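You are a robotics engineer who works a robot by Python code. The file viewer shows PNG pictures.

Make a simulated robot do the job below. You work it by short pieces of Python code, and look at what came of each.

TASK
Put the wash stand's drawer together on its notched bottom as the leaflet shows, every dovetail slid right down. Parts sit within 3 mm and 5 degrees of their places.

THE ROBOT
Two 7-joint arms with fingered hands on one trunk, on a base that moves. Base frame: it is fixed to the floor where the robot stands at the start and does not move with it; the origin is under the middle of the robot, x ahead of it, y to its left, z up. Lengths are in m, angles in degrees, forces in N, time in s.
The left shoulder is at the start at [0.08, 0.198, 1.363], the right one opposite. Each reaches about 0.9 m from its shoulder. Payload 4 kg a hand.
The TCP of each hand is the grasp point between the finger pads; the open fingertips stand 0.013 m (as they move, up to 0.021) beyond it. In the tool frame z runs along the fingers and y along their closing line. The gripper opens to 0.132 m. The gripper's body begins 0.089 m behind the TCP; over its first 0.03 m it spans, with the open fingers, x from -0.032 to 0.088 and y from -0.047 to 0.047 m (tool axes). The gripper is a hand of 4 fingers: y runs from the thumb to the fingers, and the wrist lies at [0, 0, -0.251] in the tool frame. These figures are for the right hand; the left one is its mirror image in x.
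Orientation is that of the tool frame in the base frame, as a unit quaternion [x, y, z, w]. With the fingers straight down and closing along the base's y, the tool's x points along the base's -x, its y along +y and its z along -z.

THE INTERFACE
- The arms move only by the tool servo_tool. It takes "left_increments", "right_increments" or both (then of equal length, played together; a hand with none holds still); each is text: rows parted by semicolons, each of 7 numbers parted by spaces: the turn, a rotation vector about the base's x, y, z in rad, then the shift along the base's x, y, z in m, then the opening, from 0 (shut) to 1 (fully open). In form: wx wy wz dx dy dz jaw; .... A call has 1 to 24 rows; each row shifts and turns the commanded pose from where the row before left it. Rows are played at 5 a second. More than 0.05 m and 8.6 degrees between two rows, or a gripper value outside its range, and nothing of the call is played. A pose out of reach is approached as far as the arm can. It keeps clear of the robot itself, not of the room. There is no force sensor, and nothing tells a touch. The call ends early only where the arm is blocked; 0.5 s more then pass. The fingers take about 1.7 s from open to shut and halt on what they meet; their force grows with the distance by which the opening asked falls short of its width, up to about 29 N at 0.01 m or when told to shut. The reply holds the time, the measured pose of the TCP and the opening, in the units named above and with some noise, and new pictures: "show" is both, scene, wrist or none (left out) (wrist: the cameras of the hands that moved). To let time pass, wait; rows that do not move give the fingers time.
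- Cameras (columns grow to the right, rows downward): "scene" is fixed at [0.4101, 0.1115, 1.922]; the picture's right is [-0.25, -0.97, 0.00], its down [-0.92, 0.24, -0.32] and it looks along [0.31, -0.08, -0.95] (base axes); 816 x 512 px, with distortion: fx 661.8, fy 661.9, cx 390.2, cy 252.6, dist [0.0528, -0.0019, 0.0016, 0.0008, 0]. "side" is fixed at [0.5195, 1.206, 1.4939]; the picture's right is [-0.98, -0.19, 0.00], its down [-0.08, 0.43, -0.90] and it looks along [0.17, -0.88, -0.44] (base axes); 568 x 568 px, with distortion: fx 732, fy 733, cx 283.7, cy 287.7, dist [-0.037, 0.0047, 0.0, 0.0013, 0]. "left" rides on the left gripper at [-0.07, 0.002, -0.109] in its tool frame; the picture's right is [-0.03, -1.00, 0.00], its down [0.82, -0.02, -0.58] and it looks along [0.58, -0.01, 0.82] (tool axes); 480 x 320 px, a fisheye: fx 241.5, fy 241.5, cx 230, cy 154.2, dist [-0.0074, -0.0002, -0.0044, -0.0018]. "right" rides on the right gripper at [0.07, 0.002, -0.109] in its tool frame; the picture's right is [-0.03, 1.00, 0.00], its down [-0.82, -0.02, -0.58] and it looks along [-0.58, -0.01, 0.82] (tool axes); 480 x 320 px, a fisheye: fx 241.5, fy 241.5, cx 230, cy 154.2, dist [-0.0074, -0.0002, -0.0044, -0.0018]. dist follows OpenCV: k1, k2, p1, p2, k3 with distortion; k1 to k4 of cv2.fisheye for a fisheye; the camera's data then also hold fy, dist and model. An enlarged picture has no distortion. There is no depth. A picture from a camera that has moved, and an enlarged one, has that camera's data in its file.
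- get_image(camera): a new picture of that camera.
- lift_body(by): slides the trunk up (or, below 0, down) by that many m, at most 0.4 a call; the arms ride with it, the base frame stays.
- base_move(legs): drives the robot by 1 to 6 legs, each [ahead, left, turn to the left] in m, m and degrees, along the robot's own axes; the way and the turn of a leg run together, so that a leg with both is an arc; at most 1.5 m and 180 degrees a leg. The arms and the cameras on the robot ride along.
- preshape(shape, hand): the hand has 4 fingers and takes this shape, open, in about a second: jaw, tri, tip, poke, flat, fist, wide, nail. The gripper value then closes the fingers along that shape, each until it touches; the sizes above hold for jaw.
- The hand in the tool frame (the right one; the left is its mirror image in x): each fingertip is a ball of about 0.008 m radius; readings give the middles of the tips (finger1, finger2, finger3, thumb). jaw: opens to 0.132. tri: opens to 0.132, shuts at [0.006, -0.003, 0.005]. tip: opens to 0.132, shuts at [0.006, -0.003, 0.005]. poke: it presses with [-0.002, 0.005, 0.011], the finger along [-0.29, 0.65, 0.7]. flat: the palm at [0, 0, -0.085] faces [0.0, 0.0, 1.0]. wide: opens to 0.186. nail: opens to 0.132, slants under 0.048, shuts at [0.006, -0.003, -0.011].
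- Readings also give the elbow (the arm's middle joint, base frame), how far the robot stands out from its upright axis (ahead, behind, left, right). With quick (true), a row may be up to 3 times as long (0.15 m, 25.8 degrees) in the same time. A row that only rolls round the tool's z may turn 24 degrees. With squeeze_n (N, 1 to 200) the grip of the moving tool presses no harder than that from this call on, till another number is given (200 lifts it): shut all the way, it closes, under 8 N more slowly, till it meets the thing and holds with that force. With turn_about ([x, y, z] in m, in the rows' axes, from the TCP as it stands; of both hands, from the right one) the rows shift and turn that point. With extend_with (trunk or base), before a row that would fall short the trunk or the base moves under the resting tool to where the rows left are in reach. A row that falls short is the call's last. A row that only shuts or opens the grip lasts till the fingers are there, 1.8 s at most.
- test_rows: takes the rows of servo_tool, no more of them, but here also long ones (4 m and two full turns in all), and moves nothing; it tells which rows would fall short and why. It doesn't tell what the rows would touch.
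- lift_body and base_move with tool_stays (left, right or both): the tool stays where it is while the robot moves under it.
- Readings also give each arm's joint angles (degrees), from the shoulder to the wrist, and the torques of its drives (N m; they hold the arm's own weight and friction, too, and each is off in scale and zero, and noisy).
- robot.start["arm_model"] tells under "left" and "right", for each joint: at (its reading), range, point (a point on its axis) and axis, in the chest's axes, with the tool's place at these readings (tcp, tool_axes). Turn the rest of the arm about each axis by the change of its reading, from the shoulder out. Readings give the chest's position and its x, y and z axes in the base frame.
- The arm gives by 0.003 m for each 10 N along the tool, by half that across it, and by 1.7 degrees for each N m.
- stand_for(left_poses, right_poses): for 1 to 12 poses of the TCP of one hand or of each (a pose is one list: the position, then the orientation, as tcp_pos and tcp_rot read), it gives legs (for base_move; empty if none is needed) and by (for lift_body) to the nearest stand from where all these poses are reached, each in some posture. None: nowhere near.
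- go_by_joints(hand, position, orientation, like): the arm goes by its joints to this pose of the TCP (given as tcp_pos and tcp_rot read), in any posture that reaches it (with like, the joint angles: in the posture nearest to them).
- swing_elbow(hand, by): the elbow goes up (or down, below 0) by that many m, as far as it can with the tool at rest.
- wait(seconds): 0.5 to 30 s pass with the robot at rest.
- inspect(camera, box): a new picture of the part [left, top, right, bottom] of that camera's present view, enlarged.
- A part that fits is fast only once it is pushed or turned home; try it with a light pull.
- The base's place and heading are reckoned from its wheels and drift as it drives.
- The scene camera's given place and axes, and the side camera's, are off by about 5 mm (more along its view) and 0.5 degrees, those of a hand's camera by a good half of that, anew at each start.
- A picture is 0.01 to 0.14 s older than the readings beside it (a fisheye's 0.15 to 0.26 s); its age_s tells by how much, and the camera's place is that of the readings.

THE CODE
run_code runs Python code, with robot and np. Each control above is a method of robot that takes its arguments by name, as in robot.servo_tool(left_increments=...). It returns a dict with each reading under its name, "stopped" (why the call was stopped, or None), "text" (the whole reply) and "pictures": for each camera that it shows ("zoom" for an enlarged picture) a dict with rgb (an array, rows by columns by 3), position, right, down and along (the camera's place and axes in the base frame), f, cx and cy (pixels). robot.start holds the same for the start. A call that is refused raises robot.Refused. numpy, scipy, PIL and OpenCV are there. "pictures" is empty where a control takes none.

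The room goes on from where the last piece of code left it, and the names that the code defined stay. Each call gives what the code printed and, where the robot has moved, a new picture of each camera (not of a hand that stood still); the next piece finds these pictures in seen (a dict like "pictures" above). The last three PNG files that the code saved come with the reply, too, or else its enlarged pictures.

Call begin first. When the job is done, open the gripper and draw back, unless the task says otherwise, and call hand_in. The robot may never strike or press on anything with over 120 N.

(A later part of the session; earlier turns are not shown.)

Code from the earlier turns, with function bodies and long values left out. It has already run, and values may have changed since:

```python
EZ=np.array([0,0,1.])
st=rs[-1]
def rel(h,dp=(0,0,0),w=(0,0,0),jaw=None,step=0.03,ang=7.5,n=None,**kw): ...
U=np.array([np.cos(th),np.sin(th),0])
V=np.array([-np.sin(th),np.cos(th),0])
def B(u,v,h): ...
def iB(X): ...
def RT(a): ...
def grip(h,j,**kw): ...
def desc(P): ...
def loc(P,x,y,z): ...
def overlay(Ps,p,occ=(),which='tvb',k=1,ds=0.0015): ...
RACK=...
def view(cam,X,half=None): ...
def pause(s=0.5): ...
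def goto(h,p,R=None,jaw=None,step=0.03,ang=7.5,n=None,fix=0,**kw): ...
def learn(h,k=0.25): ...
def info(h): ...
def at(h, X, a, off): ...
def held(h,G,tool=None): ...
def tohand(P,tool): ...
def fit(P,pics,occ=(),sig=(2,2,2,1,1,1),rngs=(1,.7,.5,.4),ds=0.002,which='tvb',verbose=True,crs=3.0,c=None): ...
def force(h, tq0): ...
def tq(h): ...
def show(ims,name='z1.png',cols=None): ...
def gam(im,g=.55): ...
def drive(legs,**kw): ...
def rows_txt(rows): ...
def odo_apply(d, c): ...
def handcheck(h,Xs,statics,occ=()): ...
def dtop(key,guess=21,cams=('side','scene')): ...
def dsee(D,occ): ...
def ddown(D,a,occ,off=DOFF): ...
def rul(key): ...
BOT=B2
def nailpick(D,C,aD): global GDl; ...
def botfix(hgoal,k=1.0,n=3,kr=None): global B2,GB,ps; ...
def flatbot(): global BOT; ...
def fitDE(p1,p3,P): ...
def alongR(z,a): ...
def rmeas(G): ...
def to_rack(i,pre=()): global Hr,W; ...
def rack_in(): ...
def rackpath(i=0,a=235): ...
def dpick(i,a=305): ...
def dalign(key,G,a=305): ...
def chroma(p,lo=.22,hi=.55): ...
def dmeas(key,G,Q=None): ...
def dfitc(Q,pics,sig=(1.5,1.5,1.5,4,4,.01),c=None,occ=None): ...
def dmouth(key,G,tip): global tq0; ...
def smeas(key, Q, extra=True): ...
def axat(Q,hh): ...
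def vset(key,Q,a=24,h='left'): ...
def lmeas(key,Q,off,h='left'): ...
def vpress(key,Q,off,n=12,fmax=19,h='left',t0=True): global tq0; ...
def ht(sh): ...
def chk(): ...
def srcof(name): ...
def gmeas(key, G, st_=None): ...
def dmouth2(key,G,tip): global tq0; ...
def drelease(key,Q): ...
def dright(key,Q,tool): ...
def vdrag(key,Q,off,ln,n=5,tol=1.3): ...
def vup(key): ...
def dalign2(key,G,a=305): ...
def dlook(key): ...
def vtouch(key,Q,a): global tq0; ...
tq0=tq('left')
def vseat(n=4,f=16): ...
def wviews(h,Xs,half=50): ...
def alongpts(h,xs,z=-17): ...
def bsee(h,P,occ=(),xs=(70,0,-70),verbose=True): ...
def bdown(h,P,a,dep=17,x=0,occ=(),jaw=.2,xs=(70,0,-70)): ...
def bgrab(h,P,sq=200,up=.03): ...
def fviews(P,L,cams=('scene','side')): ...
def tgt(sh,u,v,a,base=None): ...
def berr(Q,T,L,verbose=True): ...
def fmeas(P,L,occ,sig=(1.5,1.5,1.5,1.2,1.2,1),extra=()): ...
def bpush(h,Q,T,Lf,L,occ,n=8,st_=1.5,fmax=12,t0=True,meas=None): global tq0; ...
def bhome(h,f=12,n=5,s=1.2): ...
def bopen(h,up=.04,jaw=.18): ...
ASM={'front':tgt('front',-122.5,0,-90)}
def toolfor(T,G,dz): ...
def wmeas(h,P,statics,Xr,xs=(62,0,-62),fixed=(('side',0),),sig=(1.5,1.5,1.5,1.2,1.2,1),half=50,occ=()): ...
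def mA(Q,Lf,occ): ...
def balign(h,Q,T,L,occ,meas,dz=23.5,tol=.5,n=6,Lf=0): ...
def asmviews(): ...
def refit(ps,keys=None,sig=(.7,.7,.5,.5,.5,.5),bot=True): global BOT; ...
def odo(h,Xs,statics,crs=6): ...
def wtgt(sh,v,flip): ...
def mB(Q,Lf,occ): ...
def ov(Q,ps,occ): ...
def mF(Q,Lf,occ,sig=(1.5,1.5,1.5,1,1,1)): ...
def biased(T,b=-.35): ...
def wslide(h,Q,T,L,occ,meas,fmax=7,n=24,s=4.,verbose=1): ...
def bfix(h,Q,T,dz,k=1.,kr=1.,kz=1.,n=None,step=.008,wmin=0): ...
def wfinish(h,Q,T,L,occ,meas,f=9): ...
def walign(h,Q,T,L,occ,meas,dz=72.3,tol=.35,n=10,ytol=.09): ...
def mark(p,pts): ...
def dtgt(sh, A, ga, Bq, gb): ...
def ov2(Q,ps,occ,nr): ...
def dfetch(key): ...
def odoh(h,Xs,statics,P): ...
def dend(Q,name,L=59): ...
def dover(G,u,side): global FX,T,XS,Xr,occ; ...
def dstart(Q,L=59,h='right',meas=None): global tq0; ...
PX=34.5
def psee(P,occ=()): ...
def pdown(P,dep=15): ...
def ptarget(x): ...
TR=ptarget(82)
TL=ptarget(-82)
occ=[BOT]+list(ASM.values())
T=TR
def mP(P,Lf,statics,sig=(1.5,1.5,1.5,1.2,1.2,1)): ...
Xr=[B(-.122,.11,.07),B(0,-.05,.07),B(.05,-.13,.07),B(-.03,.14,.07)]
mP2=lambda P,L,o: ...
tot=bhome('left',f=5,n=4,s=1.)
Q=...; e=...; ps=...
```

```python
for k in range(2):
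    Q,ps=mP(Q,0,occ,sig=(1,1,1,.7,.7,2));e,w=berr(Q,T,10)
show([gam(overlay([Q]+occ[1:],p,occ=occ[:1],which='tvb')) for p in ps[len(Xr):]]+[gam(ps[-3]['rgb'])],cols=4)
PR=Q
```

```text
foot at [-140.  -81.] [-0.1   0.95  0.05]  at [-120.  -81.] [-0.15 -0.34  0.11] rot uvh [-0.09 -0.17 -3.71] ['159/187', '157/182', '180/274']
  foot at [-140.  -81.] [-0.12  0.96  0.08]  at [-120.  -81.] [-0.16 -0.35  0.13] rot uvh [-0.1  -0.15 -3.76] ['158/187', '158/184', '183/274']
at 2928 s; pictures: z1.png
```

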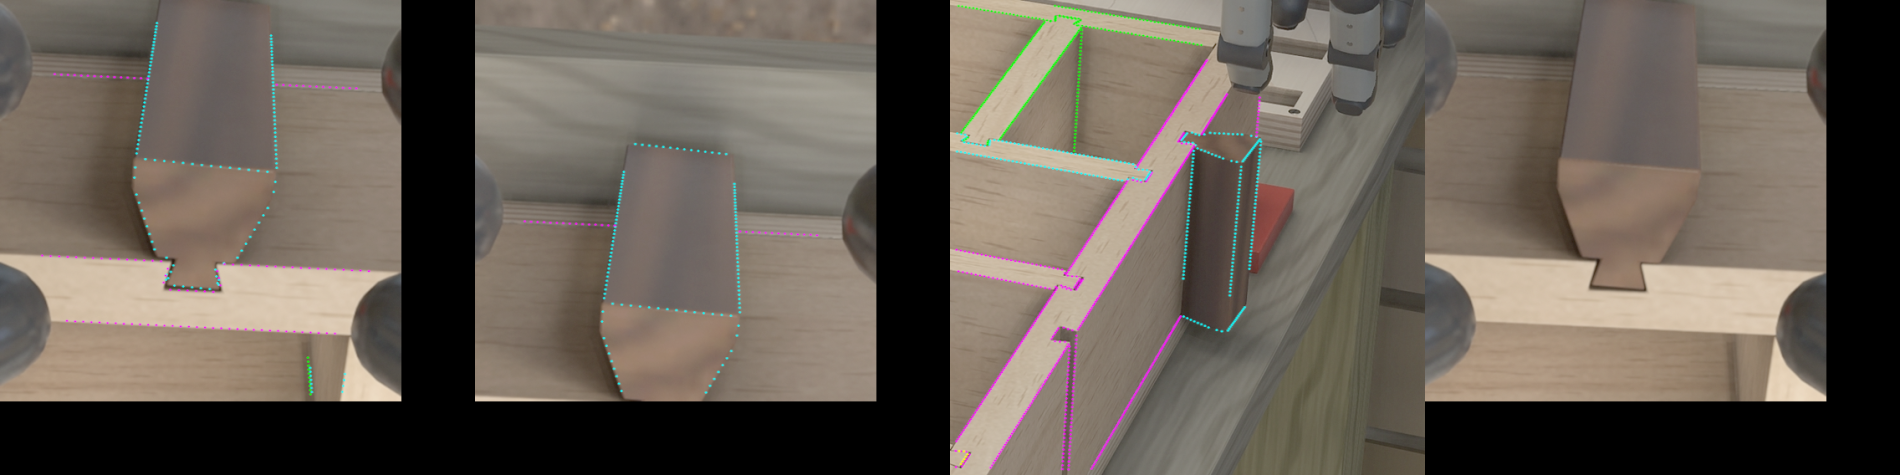

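```python
def psquare(P,T,hh=62,n=14,fmax=2.2):
    global tq0
    X=iB(T['t'])*1000
    goto('left',*at('left',B((X[0]-54)/1000,X[1]/1000,.10),0,[0,0,0]),step=.01);grip('left',0,squeeze_n=8);pause();learn('left',.3)
    goto('left',*at('left',B((X[0]-54)/1000,X[1]/1000,hh/1000),0,[0,0,0]),step=.008);pause();learn('left',.3)
    P,ps=mP(P,0,occ,sig=(1,1,1,.5,.5,2));tp=P['tool'][0];print('tool uvh',np.round(iB(tp)*1000,1),np.round(np.array(st['left_fingertips'])*1000,1).tolist())
    return P,ps
Q,ps=psquare(PR,TR);berr(Q,T,10)
show([gam(overlay([Q]+occ[1:],p,occ=occ[:1],which='tvb')) for p in ps[len(Xr):]]+[gam(ps[-1]['rgb'])],cols=4)
```

```text
tool uvh [-184.9  -79.1   62.8] [[-17.7, 7.5, 5.3], [17.9, 6.0, 5.6], [18.6, -6.3, 4.7], [-17.8, -3.8, 4.3]]
  foot at [-140.  -81.] [-0.07  1.02 -0.02]  at [-120.  -81.] [-0.11 -0.16  0.13] rot uvh [-0.2  -0.43 -3.38] ['82/98', '64/69', '125/219']
at 2933 s; pictures: scene, left, side, z1.png
```

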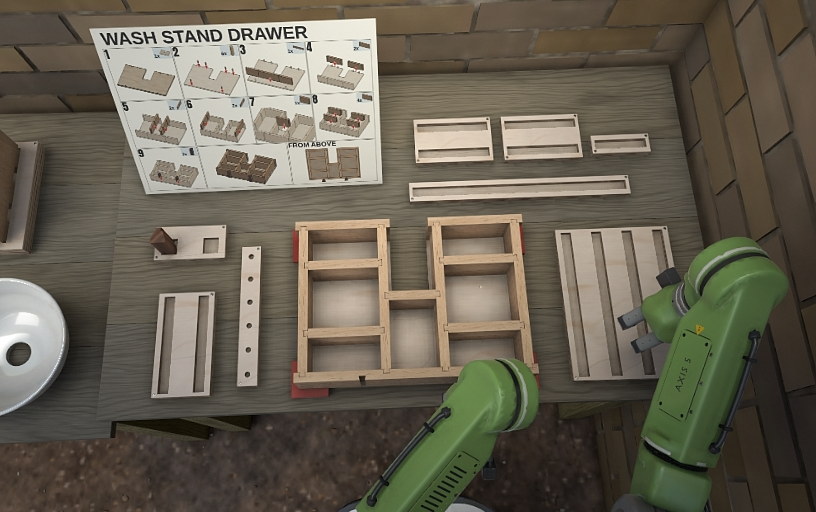

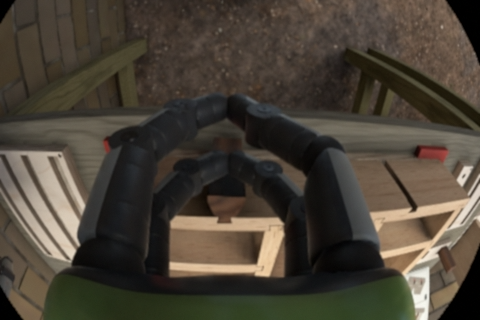

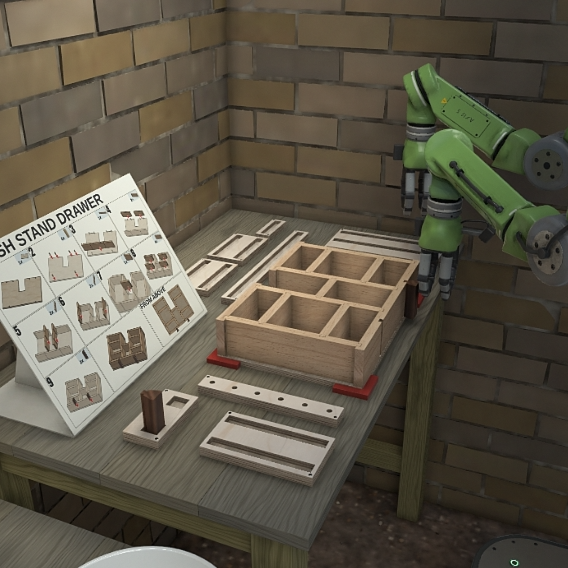

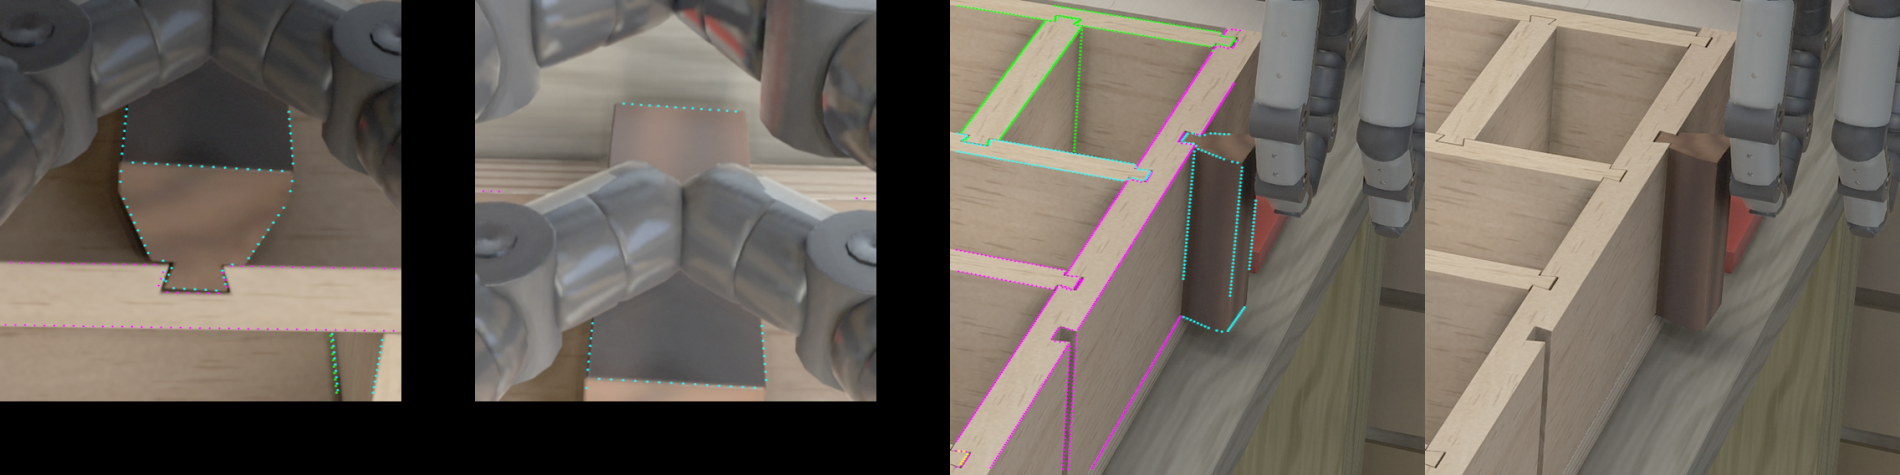

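```python
rel('left',-V*.0024+U*.003,n=3);pause();tq0=tq('left')
for k in range(10):
    rel('left',U*.001,n=2);pause();F=force('left',tq0)
    Q,ps=mP(Q,0,occ,sig=(1,1,1,.5,.5,2));print('F',np.round(F,1),np.round(iB(Q['tool'][0])*1000,1),end='');e,w=berr(Q,T,10)
    if F[0]<-2.5 or abs(w[2])<.8: break
show([gam(overlay([Q]+occ[1:],p,occ=occ[:1],which='tvb')) for p in ps[len(Xr):]]+[gam(ps[-1]['rgb'])],cols=4)
```

```text
F [ 0.1 -0.1 -0.2] [-180.8  -82.3   63.7]  foot at [-140.  -81.] [-0.08  1.11 -0.06]  at [-120.  -81.] [-0.12 -0.12  0.07] rot uvh [-0.12 -0.37 -3.54] ['58/85', '56/68', '114/201']
F [-0.3  0.3 -0. ] [-179.8  -83.2   62.9]  foot at [-140.  -81.] [-0.08  1.09 -0.04]  at [-120.  -81.] [-0.11 -0.11  0.11] rot uvh [-0.18 -0.42 -3.45] ['54/82', '67/71', '118/205']
F [-0.7 -0.1 -0.4] [-179.9  -83.2   63. ]  foot at [-140.  -81.] [-0.05  1.07 -0.05]  at [-120.  -81.] [-0.09 -0.16  0.11] rot uvh [-0.17 -0.45 -3.53] ['54/82', '55/71', '118/204']
F [-0.3  0.1  0.1] [-177.7  -83.1   62.7]  foot at [-140.  -81.] [-0.09  1.13 -0.02]  at [-120.  -81.] [-0.13 -0.11  0.12] rot uvh [-0.13 -0.37 -3.55] ['52/80', '61/71', '114/196']
F [-0.4  0.5  0.2] [-176.9  -82.2   62.6]  foot at [-140.  -81.] [-0.06  1.12 -0.12]  at [-120.  -81.] [-0.09 -0.09  0.02] rot uvh [ 0.02 -0.42 -3.48] ['55/73', '57/65', '104/190']
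F [-0.7  0.3  0.1] [-175.6  -82.3   62.8]  foot at [-140.  -81.] [0.17 0.4  0.02]  at [-120.  -81.] [ 0.16 -0.02  0.09] rot uvh [-0.19 -0.19 -1.2 ] ['53/73', '58/62', '112/184']
F [-1.5 -0.4 -0.3] [-175.4  -82.3   62.6]  foot at [-140.  -81.] [ 0.31  0.46 -0.03]  at [-120.  -81.] [0.31 0.17 0.07] rot uvh [-0.11 -0.28 -0.83] ['52/72', '51/53', '107/189']
F [-2.5 -0.6 -1.1] [-175.2  -82.2   63. ]  foot at [-140.  -81.] [ 0.42  0.44 -0.04]  at [-120.  -81.] [0.41 0.1  0.07] rot uvh [-0.14 -0.33 -0.96] ['56/75', '47/55', '87/179']
at 2943 s; pictures: scene, left, side, z1.png
```

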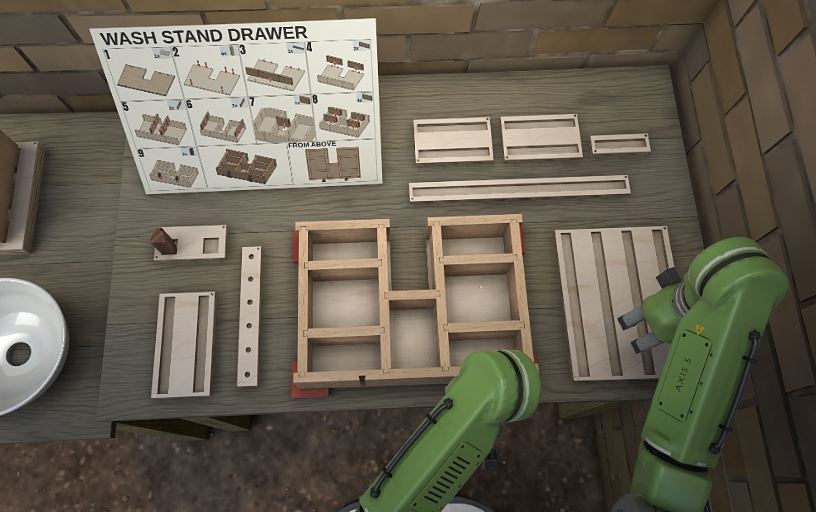

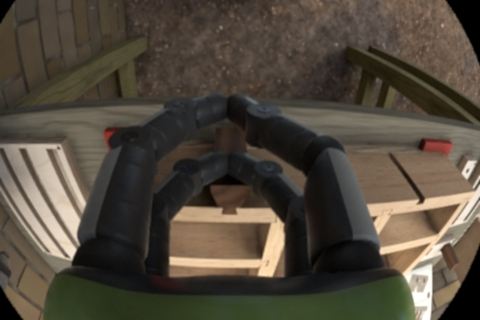

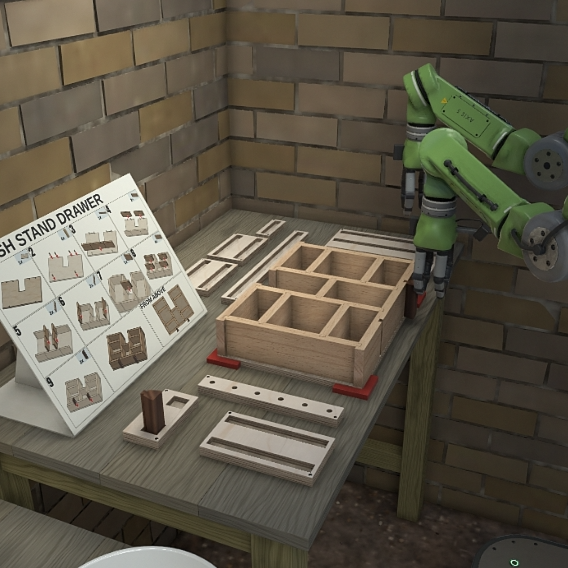

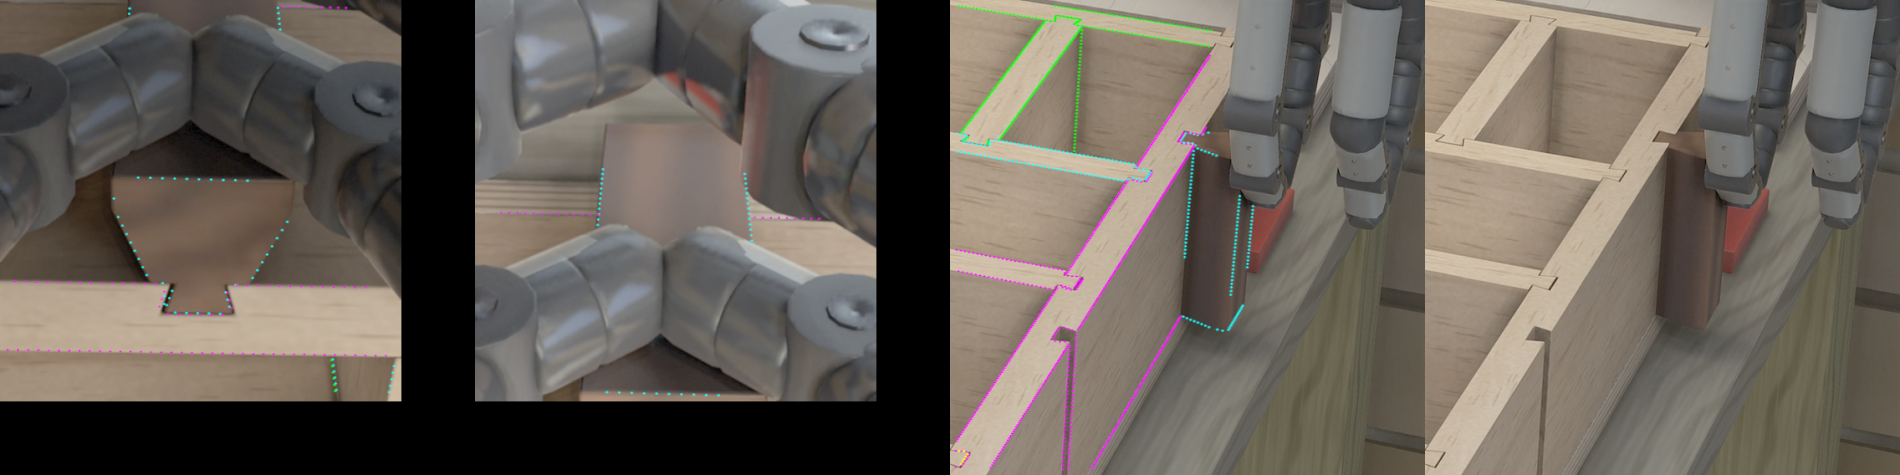

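```python
rel('left',-U*.006,n=6);rel('left',-U*.004,n=2);pause();rel('left',EZ*.06,step=.015);rel('left',U*.015,jaw=.3);pause();info('left')
for k in range(2):
    Q,ps=mP(Q,0,occ,sig=(1,1,1,.7,.7,2));e,w=berr(Q,T,10)
show([gam(overlay([Q]+occ[1:],p,occ=occ[:1],which='tvb')) for p in ps[len(Xr):]]+[gam(ps[-3]['rgb'])],cols=4)
PR=Q
```

```text
left uvh [-166.9  -84.9  122.7] yaw 359.73 lean -0.09 -0.24 err [ 1.4 -1.6  0.4] [-0.21  0.09 -0.19] w 0.0401 q [-42.8, -4.7, 40.3, 77.3, 119.6, 148.4, 72.1] chest 1.4029999999999996
  foot at [-140.  -81.] [ 0.25  0.28 -0.05]  at [-120.  -81.] [ 0.25 -0.06  0.16] rot uvh [ 0.03 -0.59 -0.99] ['178/209', '163/187', '178/274']
  foot at [-140.  -81.] [ 0.26  0.27 -0.06]  at [-120.  -81.] [ 0.26 -0.08  0.14] rot uvh [ 0.04 -0.59 -1.  ] ['182/209', '158/185', '179/274']
at 2949 s; pictures: scene, left, side, z1.png
```

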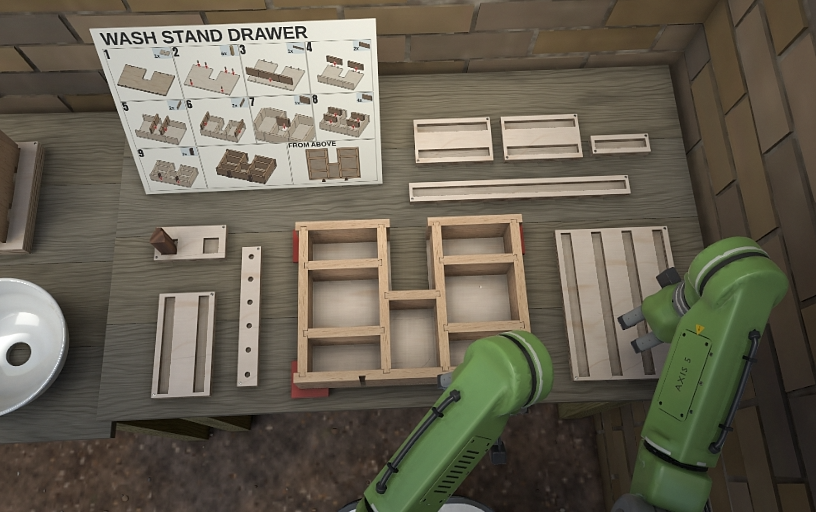

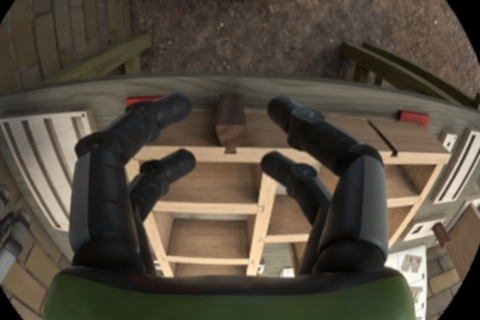

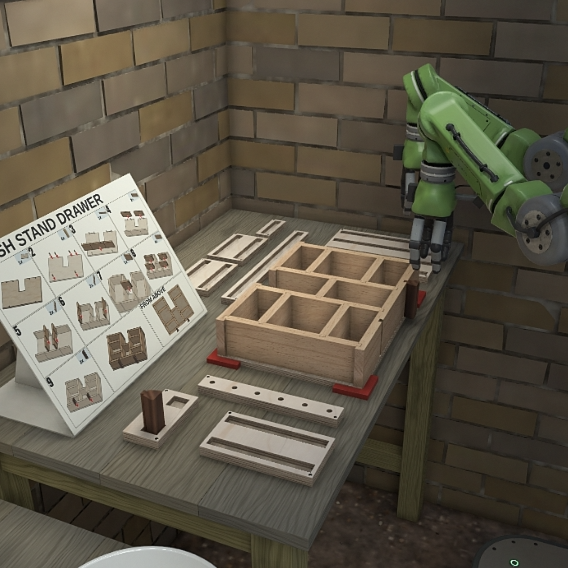

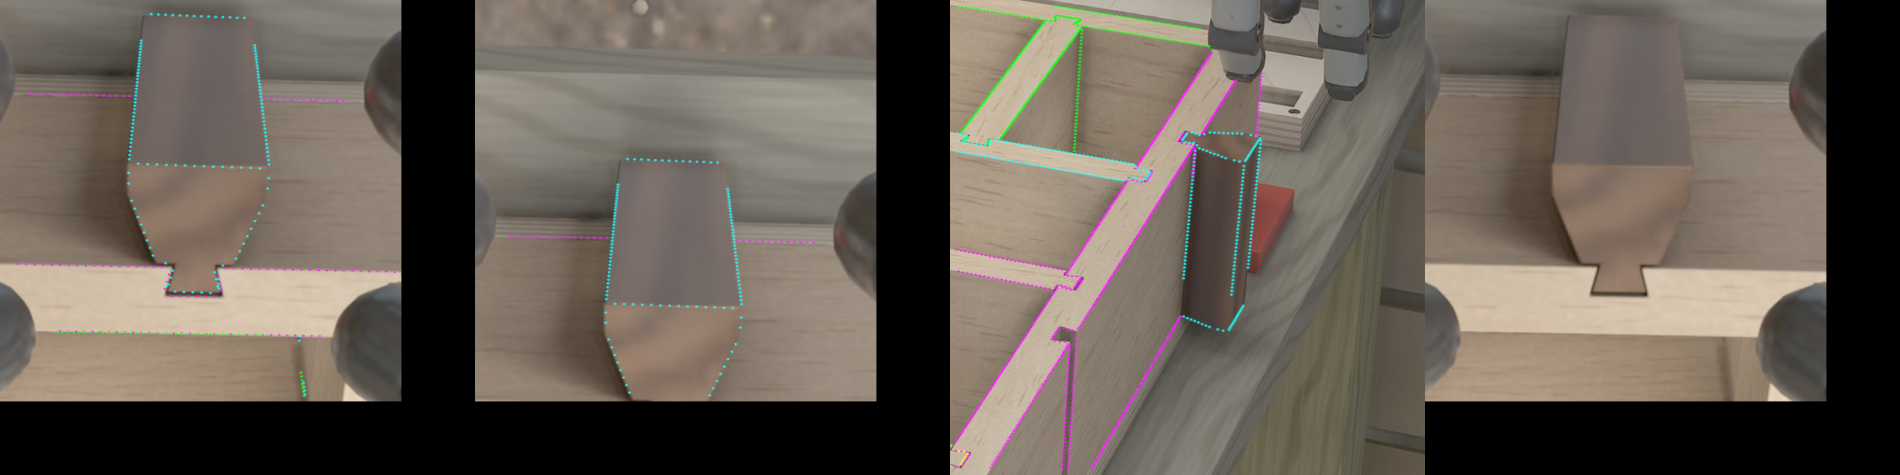

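```python
ASM['pR']=PR
goto('left',B(-.14,-.06,.15),RT(0),step=.02)
goto('left',B(-.01,.39,.15),RT(0),step=.03);pause()
drive([[.09,0,0]]);info('left');info('right')
print(desc(RACK['p2']))
goto('left',*at('left',RACK['p2']['t']+[0,0,.06],0,[PX,0,0]),step=.02);pause();info('left')
```

```text
base [0.214, 0.1069, -12.1] [-0.4556 -0.0003  0.5751] out [0.593, 0.275, 0.457, 0.407]
left uvh [ 78.6 389.3 150.8] yaw 0.30 lean 0.13 -0.10 err [-0.1  0.1 -0.3] [ 0.   -0.03  0.  ] w 0.0401 q [23.0, 11.6, 44.1, 51.8, 128.2, 137.3, 15.3] chest 1.4057999999999997
right uvh [  15.6 -340.8  124.3] yaw 200.27 lean 0.17 -0.19 err [-1.  -0.4  0.6] [ 0.04  0.07 -0.  ] w 0.0227 q [19.9, 0.0, 33.1, 80.6, 118.7, 149.2, -11.4] chest 1.4057999999999997
top uvh [124.87 409.88  63.96] yaw -0.57 zlean(u,v) -0.05 0.13
left uvh [ 90.  408.4 124.3] yaw 0.30 lean 0.13 -0.10 err [-0.4 -1.4  0.3] [-0.1  -0.13  0.3 ] w 0.0401 q [24.5, 18.0, 35.7, 49.2, 133.9, 128.9, 19.5] chest 1.4058999999999995
at 2960 s; pictures: scene, right, left, side
```

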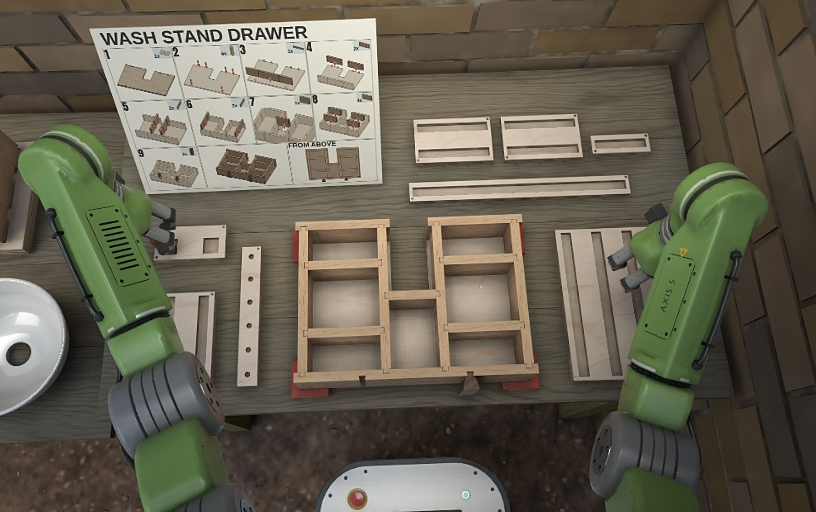

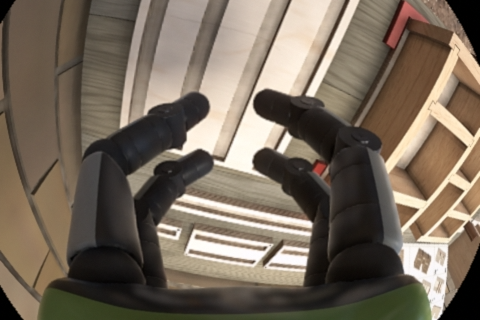

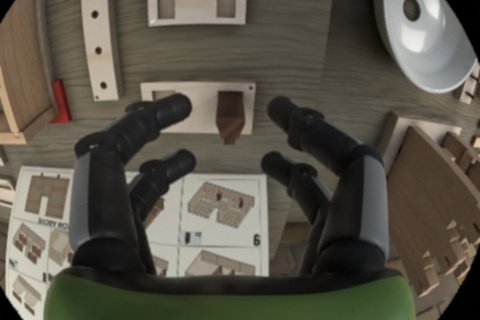

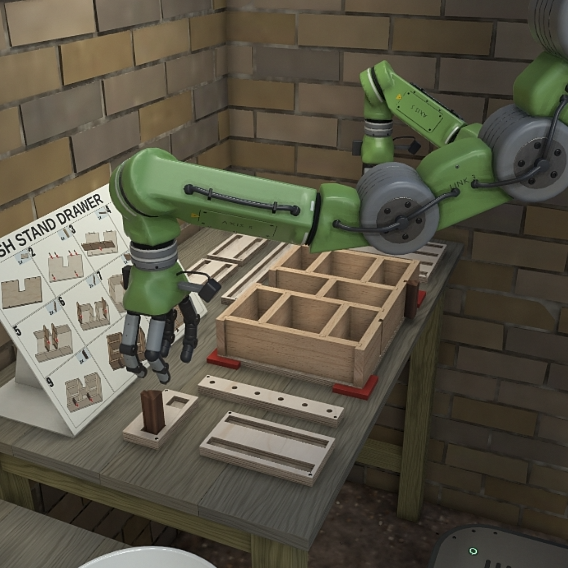

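```python
PX=33.5
Q,G,ps=pdown(RACK['p2'])
show([gam(overlay([Q],p,which='tv')) for p in ps])
```

```text
top in tool [32.44 -1.11 20.24] yaw -0.18 ['171/186']
  top in tool [ 33.06   0.09 -13.88] yaw -0.11 ['137/150']
left uvh [ 91.8 410.6  50.6] yaw 359.73 lean -0.21 -0.25 err [ 1.3 -0.2 -0.1] [-0.18  0.14 -0.19] w 0.0344 q [24.6, 22.2, 23.5, 46.5, 143.2, 112.8, 28.2] chest 1.4058999999999995
at 2966 s; pictures: scene, left, side, z1.png
```

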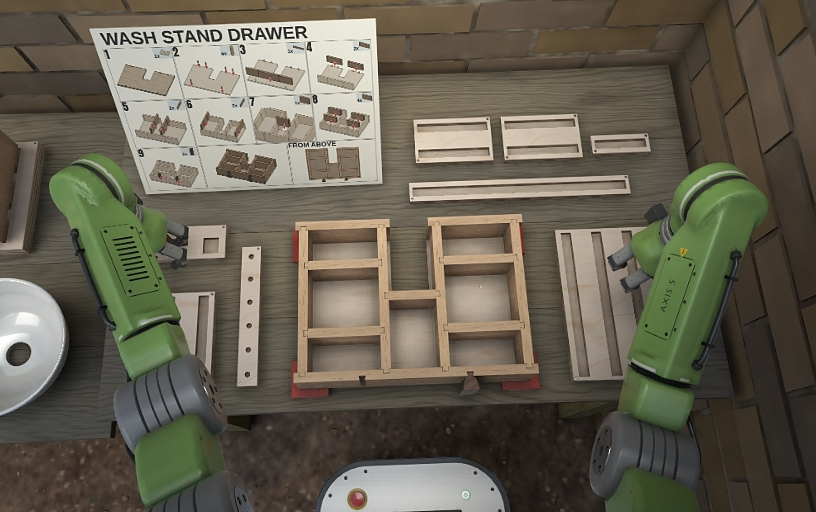

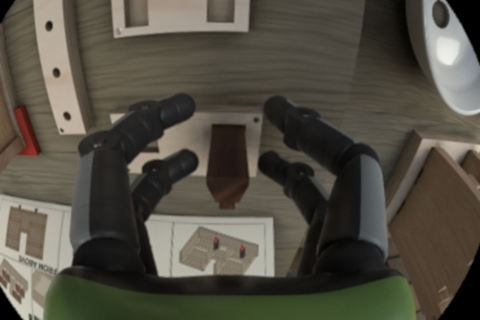

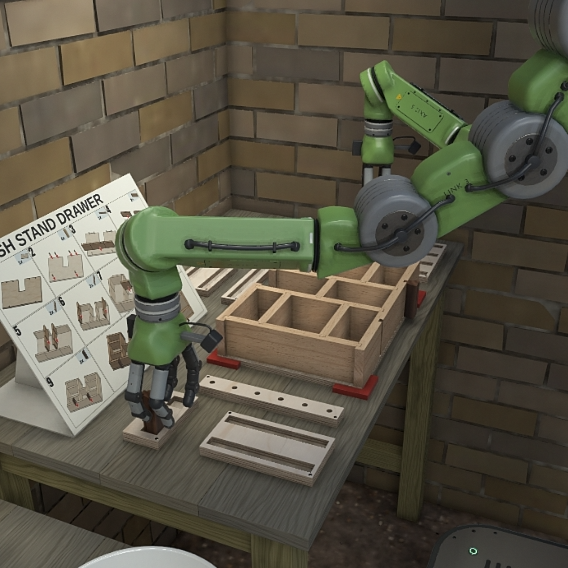

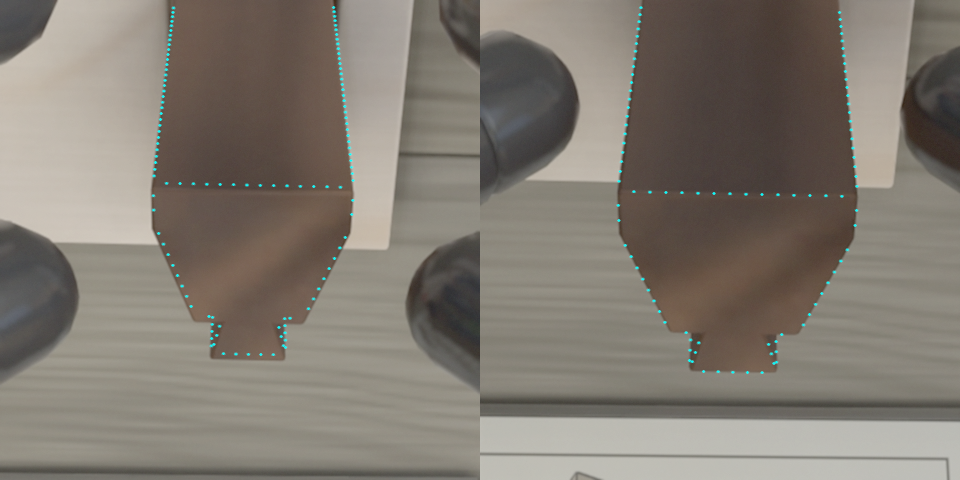

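```python
P=bgrab('left',Q,sq=20,up=.03)
Q,G,ps=psee(P)
for k in range(3):
    pause(2)
    ps,tool=wviews('left',[loc(Q,-8,0,-5),loc(Q,-19.6,0,-40)],42)
    Q=fit(Q,ps,sig=(2,2,1,1,1,1),verbose=False,crs=3,ds=.001)
    G=tohand(Q,tool);print(np.round(G['t']*1000,2),desc(Q),Q['inl'],np.round(np.array(st['left_fingertips'])*1000,1).tolist())
pS=view('side',loc(Q,-5,0,-35))
show([gam(overlay([Q],p,which='tvb')) for p in ps+[pS]])
```

```text
w 0.0057 [[-18.5, 4.8, 3.7], [18.2, 18.2, 5.2], [18.3, -16.0, 5.3], [-18.2, -5.0, 4.1]]
F [-0.1  0.  -0.2]
  top in tool [ 33.39   0.94 -15.06] yaw -0.09 ['100/116']
[ 33.38   0.95 -14.91] top uvh [123.52 409.73  94.41] yaw -0.11 zlean(u,v) 0.85 -0.29 ['112/119', '87/88'] [[-18.5, 4.8, 3.7], [18.2, 18.2, 5.2], [18.3, -16.0, 5.3], [-18.2, -5.0, 4.1]]
[ 33.41   0.95 -14.87] top uvh [123.55 409.72  94.37] yaw -0.12 zlean(u,v) 0.88 -0.26 ['111/119', '80/81'] [[-18.5, 4.8, 3.7], [18.2, 18.2, 5.2], [18.3, -16.0, 5.3], [-18.2, -5.0, 4.1]]
[ 33.41   0.95 -14.86] top uvh [123.55 409.72  94.35] yaw -0.12 zlean(u,v) 0.89 -0.26 ['111/119', '80/81'] [[-18.5, 4.8, 3.7], [18.2, 18.2, 5.2], [18.3, -16.0, 5.3], [-18.2, -5.0, 4.1]]
at 2977 s; pictures: scene, left, side, z1.png
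```

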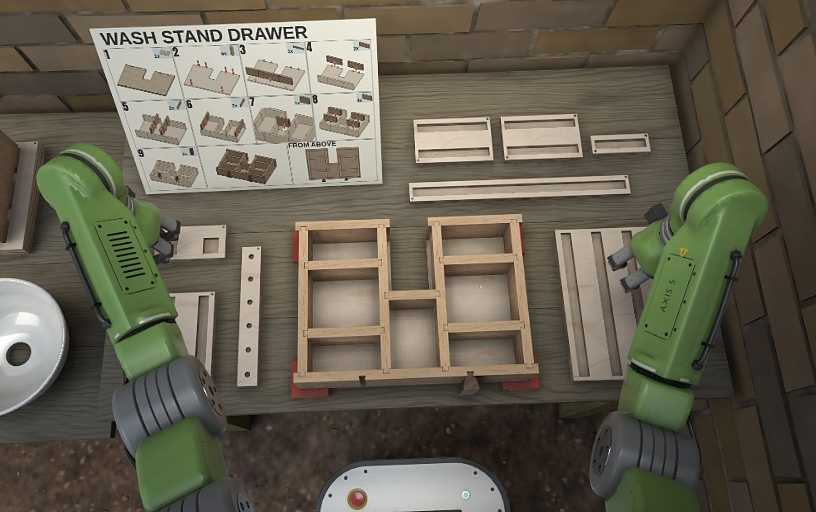

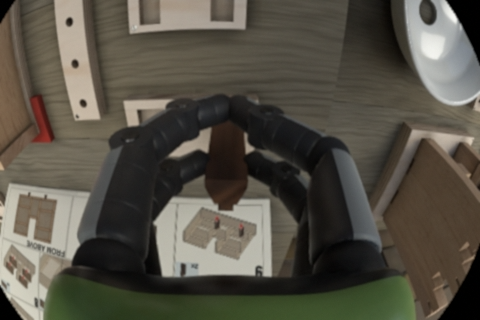

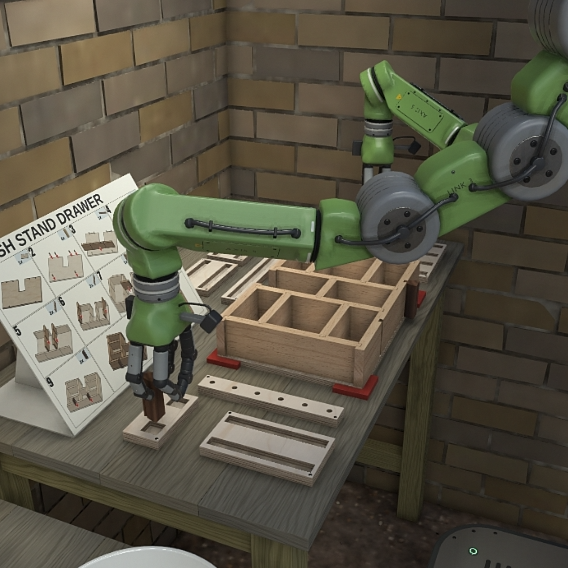

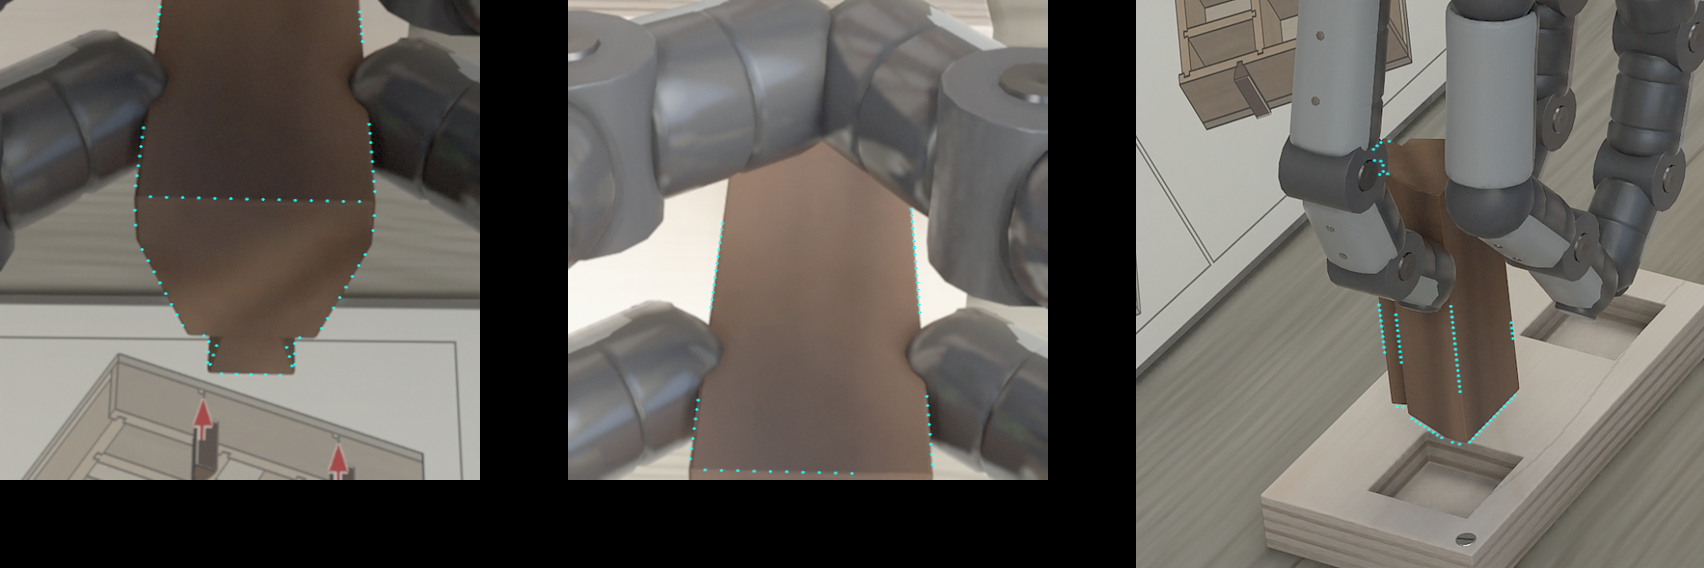

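```python
rel('left',EZ*.07,step=.015);pause()
drive([[-.09,0,0]])
occ=[BOT]+list(ASM.values());T=TL
p,R=toolfor(T,G,95)
goto('left',p+U*.03+V*.04,R,step=.02);pause();info('left')
Q=held('left',G)
odoh('left',[B(-.12,.19,.07),B(0,.17,.07),B(-.12,-.03,.07),B(.06,.1,.07),B(0,-.08,.07)],list(ASM.values()),Q);info('left')
goto('left',*toolfor(T,G,92),step=.02);pause();learn('left',.3)
goto('left',*toolfor(T,G,80),step=.006);pause();learn('left',.3);info('left')
Q=held('left',G)
Xr=[B(-.122,-.08,.07),B(0,.15,.07),B(.05,.06,.07),B(-.03,-.12,.07)]
for k in range(2):
    Q,ps=mP(Q,0,occ);berr(Q,T,10);print(np.round(Q['d'][:3]*1000,2),np.round(np.degrees(Q['d'][3:]),2),np.round(tohand(Q,Q['tool'])['t']*1000,2))
show([overlay([Q]+occ[1:],p,occ=occ[:1],which='tvb' if i>=len(Xr) else 't') for i,p in enumerate(ps)],cols=4)
```

```text
base [0.1265, 0.1235, -11.7] [-0.5435 -0.0006  0.5774] out [0.606, 0.275, 0.468, 0.407]
left uvh [-135.7  124.2  151.3] yaw 359.85 lean 0.59 -0.17 err [-2.2  0.6  1.6] [ 0.18  0.14 -0.02] w 0.0057 q [-12.0, -27.5, 60.0, 82.4, 116.8, 151.8, 38.5] chest 1.4091999999999998
seems moved [2.09 0.24 0.41] [ 0.143 -0.045  0.066] ['2/13', '6/7', '23/46', '171/181', '75/87', '167/214', '40/47', '15/26', '109/123', '23/47', '188/206', '128/139', '59/65', '151/166', '24/24', '113/158', '0/9', '110/125']
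left uvh [-137.7  124.1  151.3] yaw 359.78 lean 0.59 -0.17 err [ 0.  -0.  -0.1] [0. 0. 0.] w 0.0057 q [-12.0, -27.5, 60.0, 82.4, 116.8, 151.8, 38.5] chest 1.4091999999999998
left uvh [-163.1   83.9  134.3] yaw 359.79 lean 1.11 -0.70 err [ 0.3  0.2 -0.3] [-0.24 -0.26 -0.06] w 0.0057 q [-19.7, -29.1, 56.0, 87.3, 119.7, 148.7, 48.8] chest 1.4062999999999999
  foot at [-140.   83.] [ 1.77  0.17 78.81]  at [-120.   83.] [ 1.77 -0.04 78.77] rot uvh [-0.93  0.13 -0.59] ['96/114', '62/89', '171/200']
[-0.08 -1.18  0.18] [ 0.1  -0.1   0.09] [ 34.9    0.9  -13.55]
  foot at [-140.   83.] [ 1.8   0.14 78.77]  at [-120.   83.] [ 1.8  -0.1  78.73] rot uvh [-0.96  0.13 -0.69] ['96/112', '62/90', '168/199']
[-0.07 -1.19  0.19] [ 0.1  -0.09  0.09] [ 34.94   0.91 -13.53]
at 2994 s; pictures: scene, right, left, side, z1.png
```

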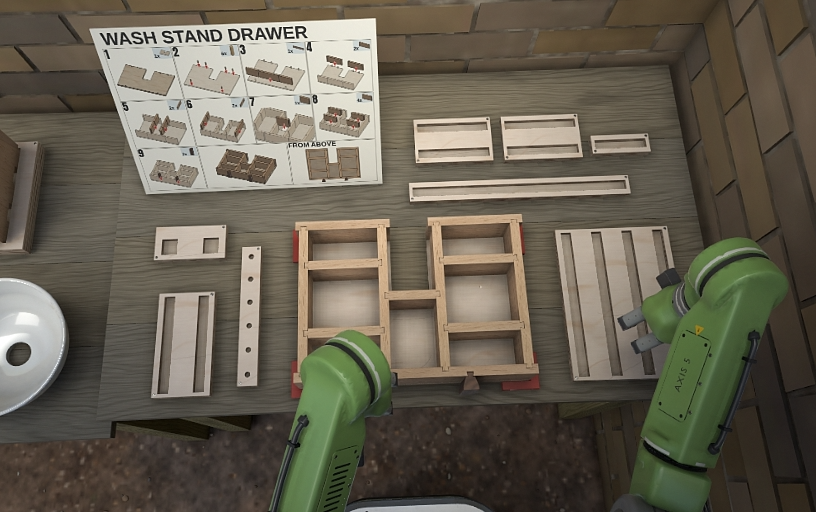

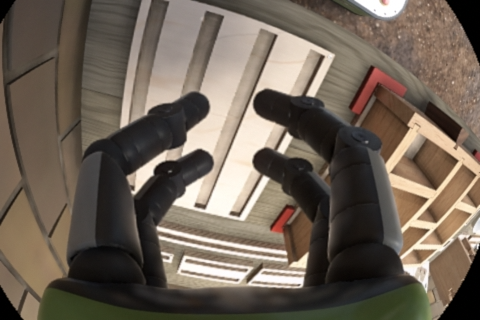

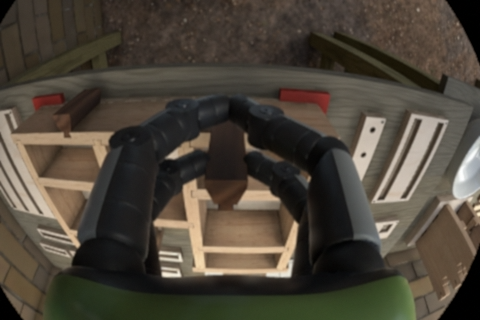

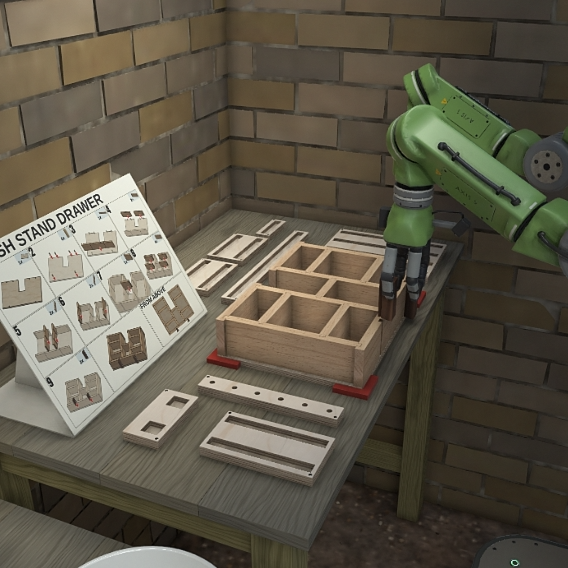

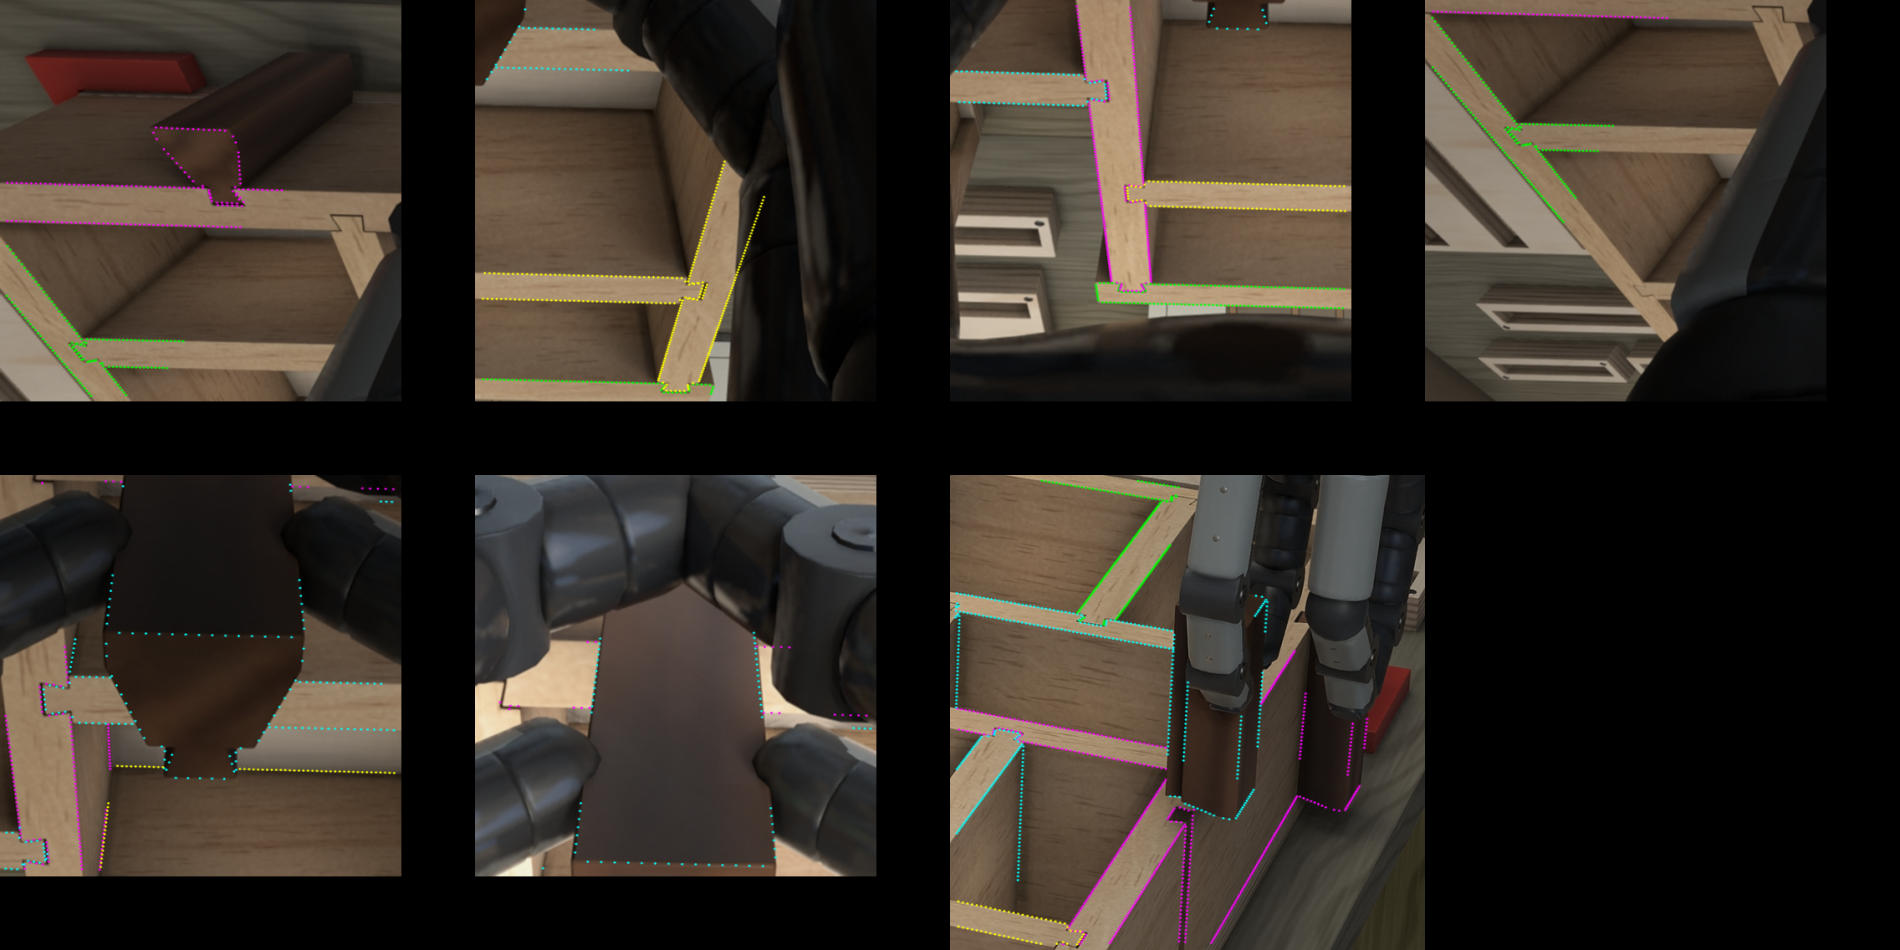

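```python
Q,ps,e,w=walign('left',Q,T,10,occ,mP,dz=75,tol=.35,ytol=.33,n=5)
if abs(e[:,:2]).max()<.8:
    Q,ps,e=dstart(Q,10,h='left',meas=mP)
print(np.round(tohand(Q,Q['tool'])['t']*1000,2))
show([gam(overlay([Q]+occ[1:],p,occ=occ[:1],which='tvb')) for p in ps[len(Xr):]]+[gam(ps[-1]['rgb'])],cols=4)
```

```text
foot at [-140.   83.] [ 0.84  0.68 76.15]  at [-120.   83.] [ 0.84  0.63 76.07] rot uvh [ 0.22  0.25 -0.15] ['106/119', '69/90', '168/192']
  foot at [-140.   83.] [ 0.32  0.21 74.44]  at [-120.   83.] [ 0.32  0.16 74.35] rot uvh [ 0.2   0.26 -0.15] ['93/108', '70/98', '165/192']
  foot at [-140.   83.] [ 0.96  0.03 72.78]  at [-120.   83.] [ 0.96  0.17 72.82] rot uvh [ 0.04 -0.13  0.39] ['98/115', '70/90', '144/190']
  foot at [-140.   83.] [-0.09  0.5  72.31]  at [-120.   83.] [-0.09  0.48 72.33] rot uvh [ 0.17 -0.08 -0.05] ['91/107', '73/95', '142/191']
  foot at [-140.   83.] [-0.12  0.52 72.34]  at [-120.   83.] [-0.12  0.49 72.37] rot uvh [ 0.19 -0.09 -0.07] ['92/109', '72/92', '144/192']
  foot at [-140.   83.] [-0.98 -0.42 72.53]  at [-120.   83.] [-0.98 -0.46 72.57] rot uvh [-0.25 -0.1  -0.13] ['91/106', '61/94', '145/192']
  foot at [-140.   83.] [-0.06  0.36 72.38]  at [-120.   83.] [-0.06  0.35 72.41] rot uvh [ 0.13 -0.07 -0.03] ['95/109', '70/88', '159/192']
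F [ 0.1 -0.2 -0.3]  foot at [-140.   83.] [ 0.02 -0.07 71.64]  at [-120.   83.] [ 0.02 -0.08 71.68] rot uvh [ 0.16 -0.13 -0.05] ['93/110', '71/90', '140/191']
F [ 0.1 -0.  -0.1]  foot at [-140.   83.] [-0.09 -0.28 69.74]  at [-120.   83.] [-0.09 -0.3  69.75] rot uvh [ 0.24 -0.03 -0.05] ['90/107', '76/94', '144/195']
F [-0.   0.3  0. ]  foot at [-140.   83.] [-0.11 -0.13 68.5 ]  at [-120.   83.] [-0.11 -0.13 68.52] rot uvh [ 0.24 -0.05 -0.01] ['88/115', '49/66', '167/199']
F [-0.1  0.   0. ]  foot at [-140.   83.] [ 0.07 -0.04 67.22]  at [-120.   83.] [ 0.07 -0.04 67.27] rot uvh [ 0.35 -0.15  0.02] ['91/109', '75/92', '139/184']
F [-0.   0.6  0.2]  foot at [-140.   83.] [-0.34 -0.05 65.93]  at [-120.   83.] [-0.34  0.01 66.17] rot uvh [ 0.66 -0.7   0.19] ['94/114', '74/90', '143/189']
F [-0.2  0.1  0.2]  foot at [-140.   83.] [-0.37  0.08 65.01]  at [-120.   83.] [-0.37  0.05 65.06] rot uvh [ 0.15 -0.14 -0.07] ['93/116', '77/90', '140/190']
[ 34.81   0.94 -13.62]
at 3009 s; pictures: scene, left, side, z1.png
```

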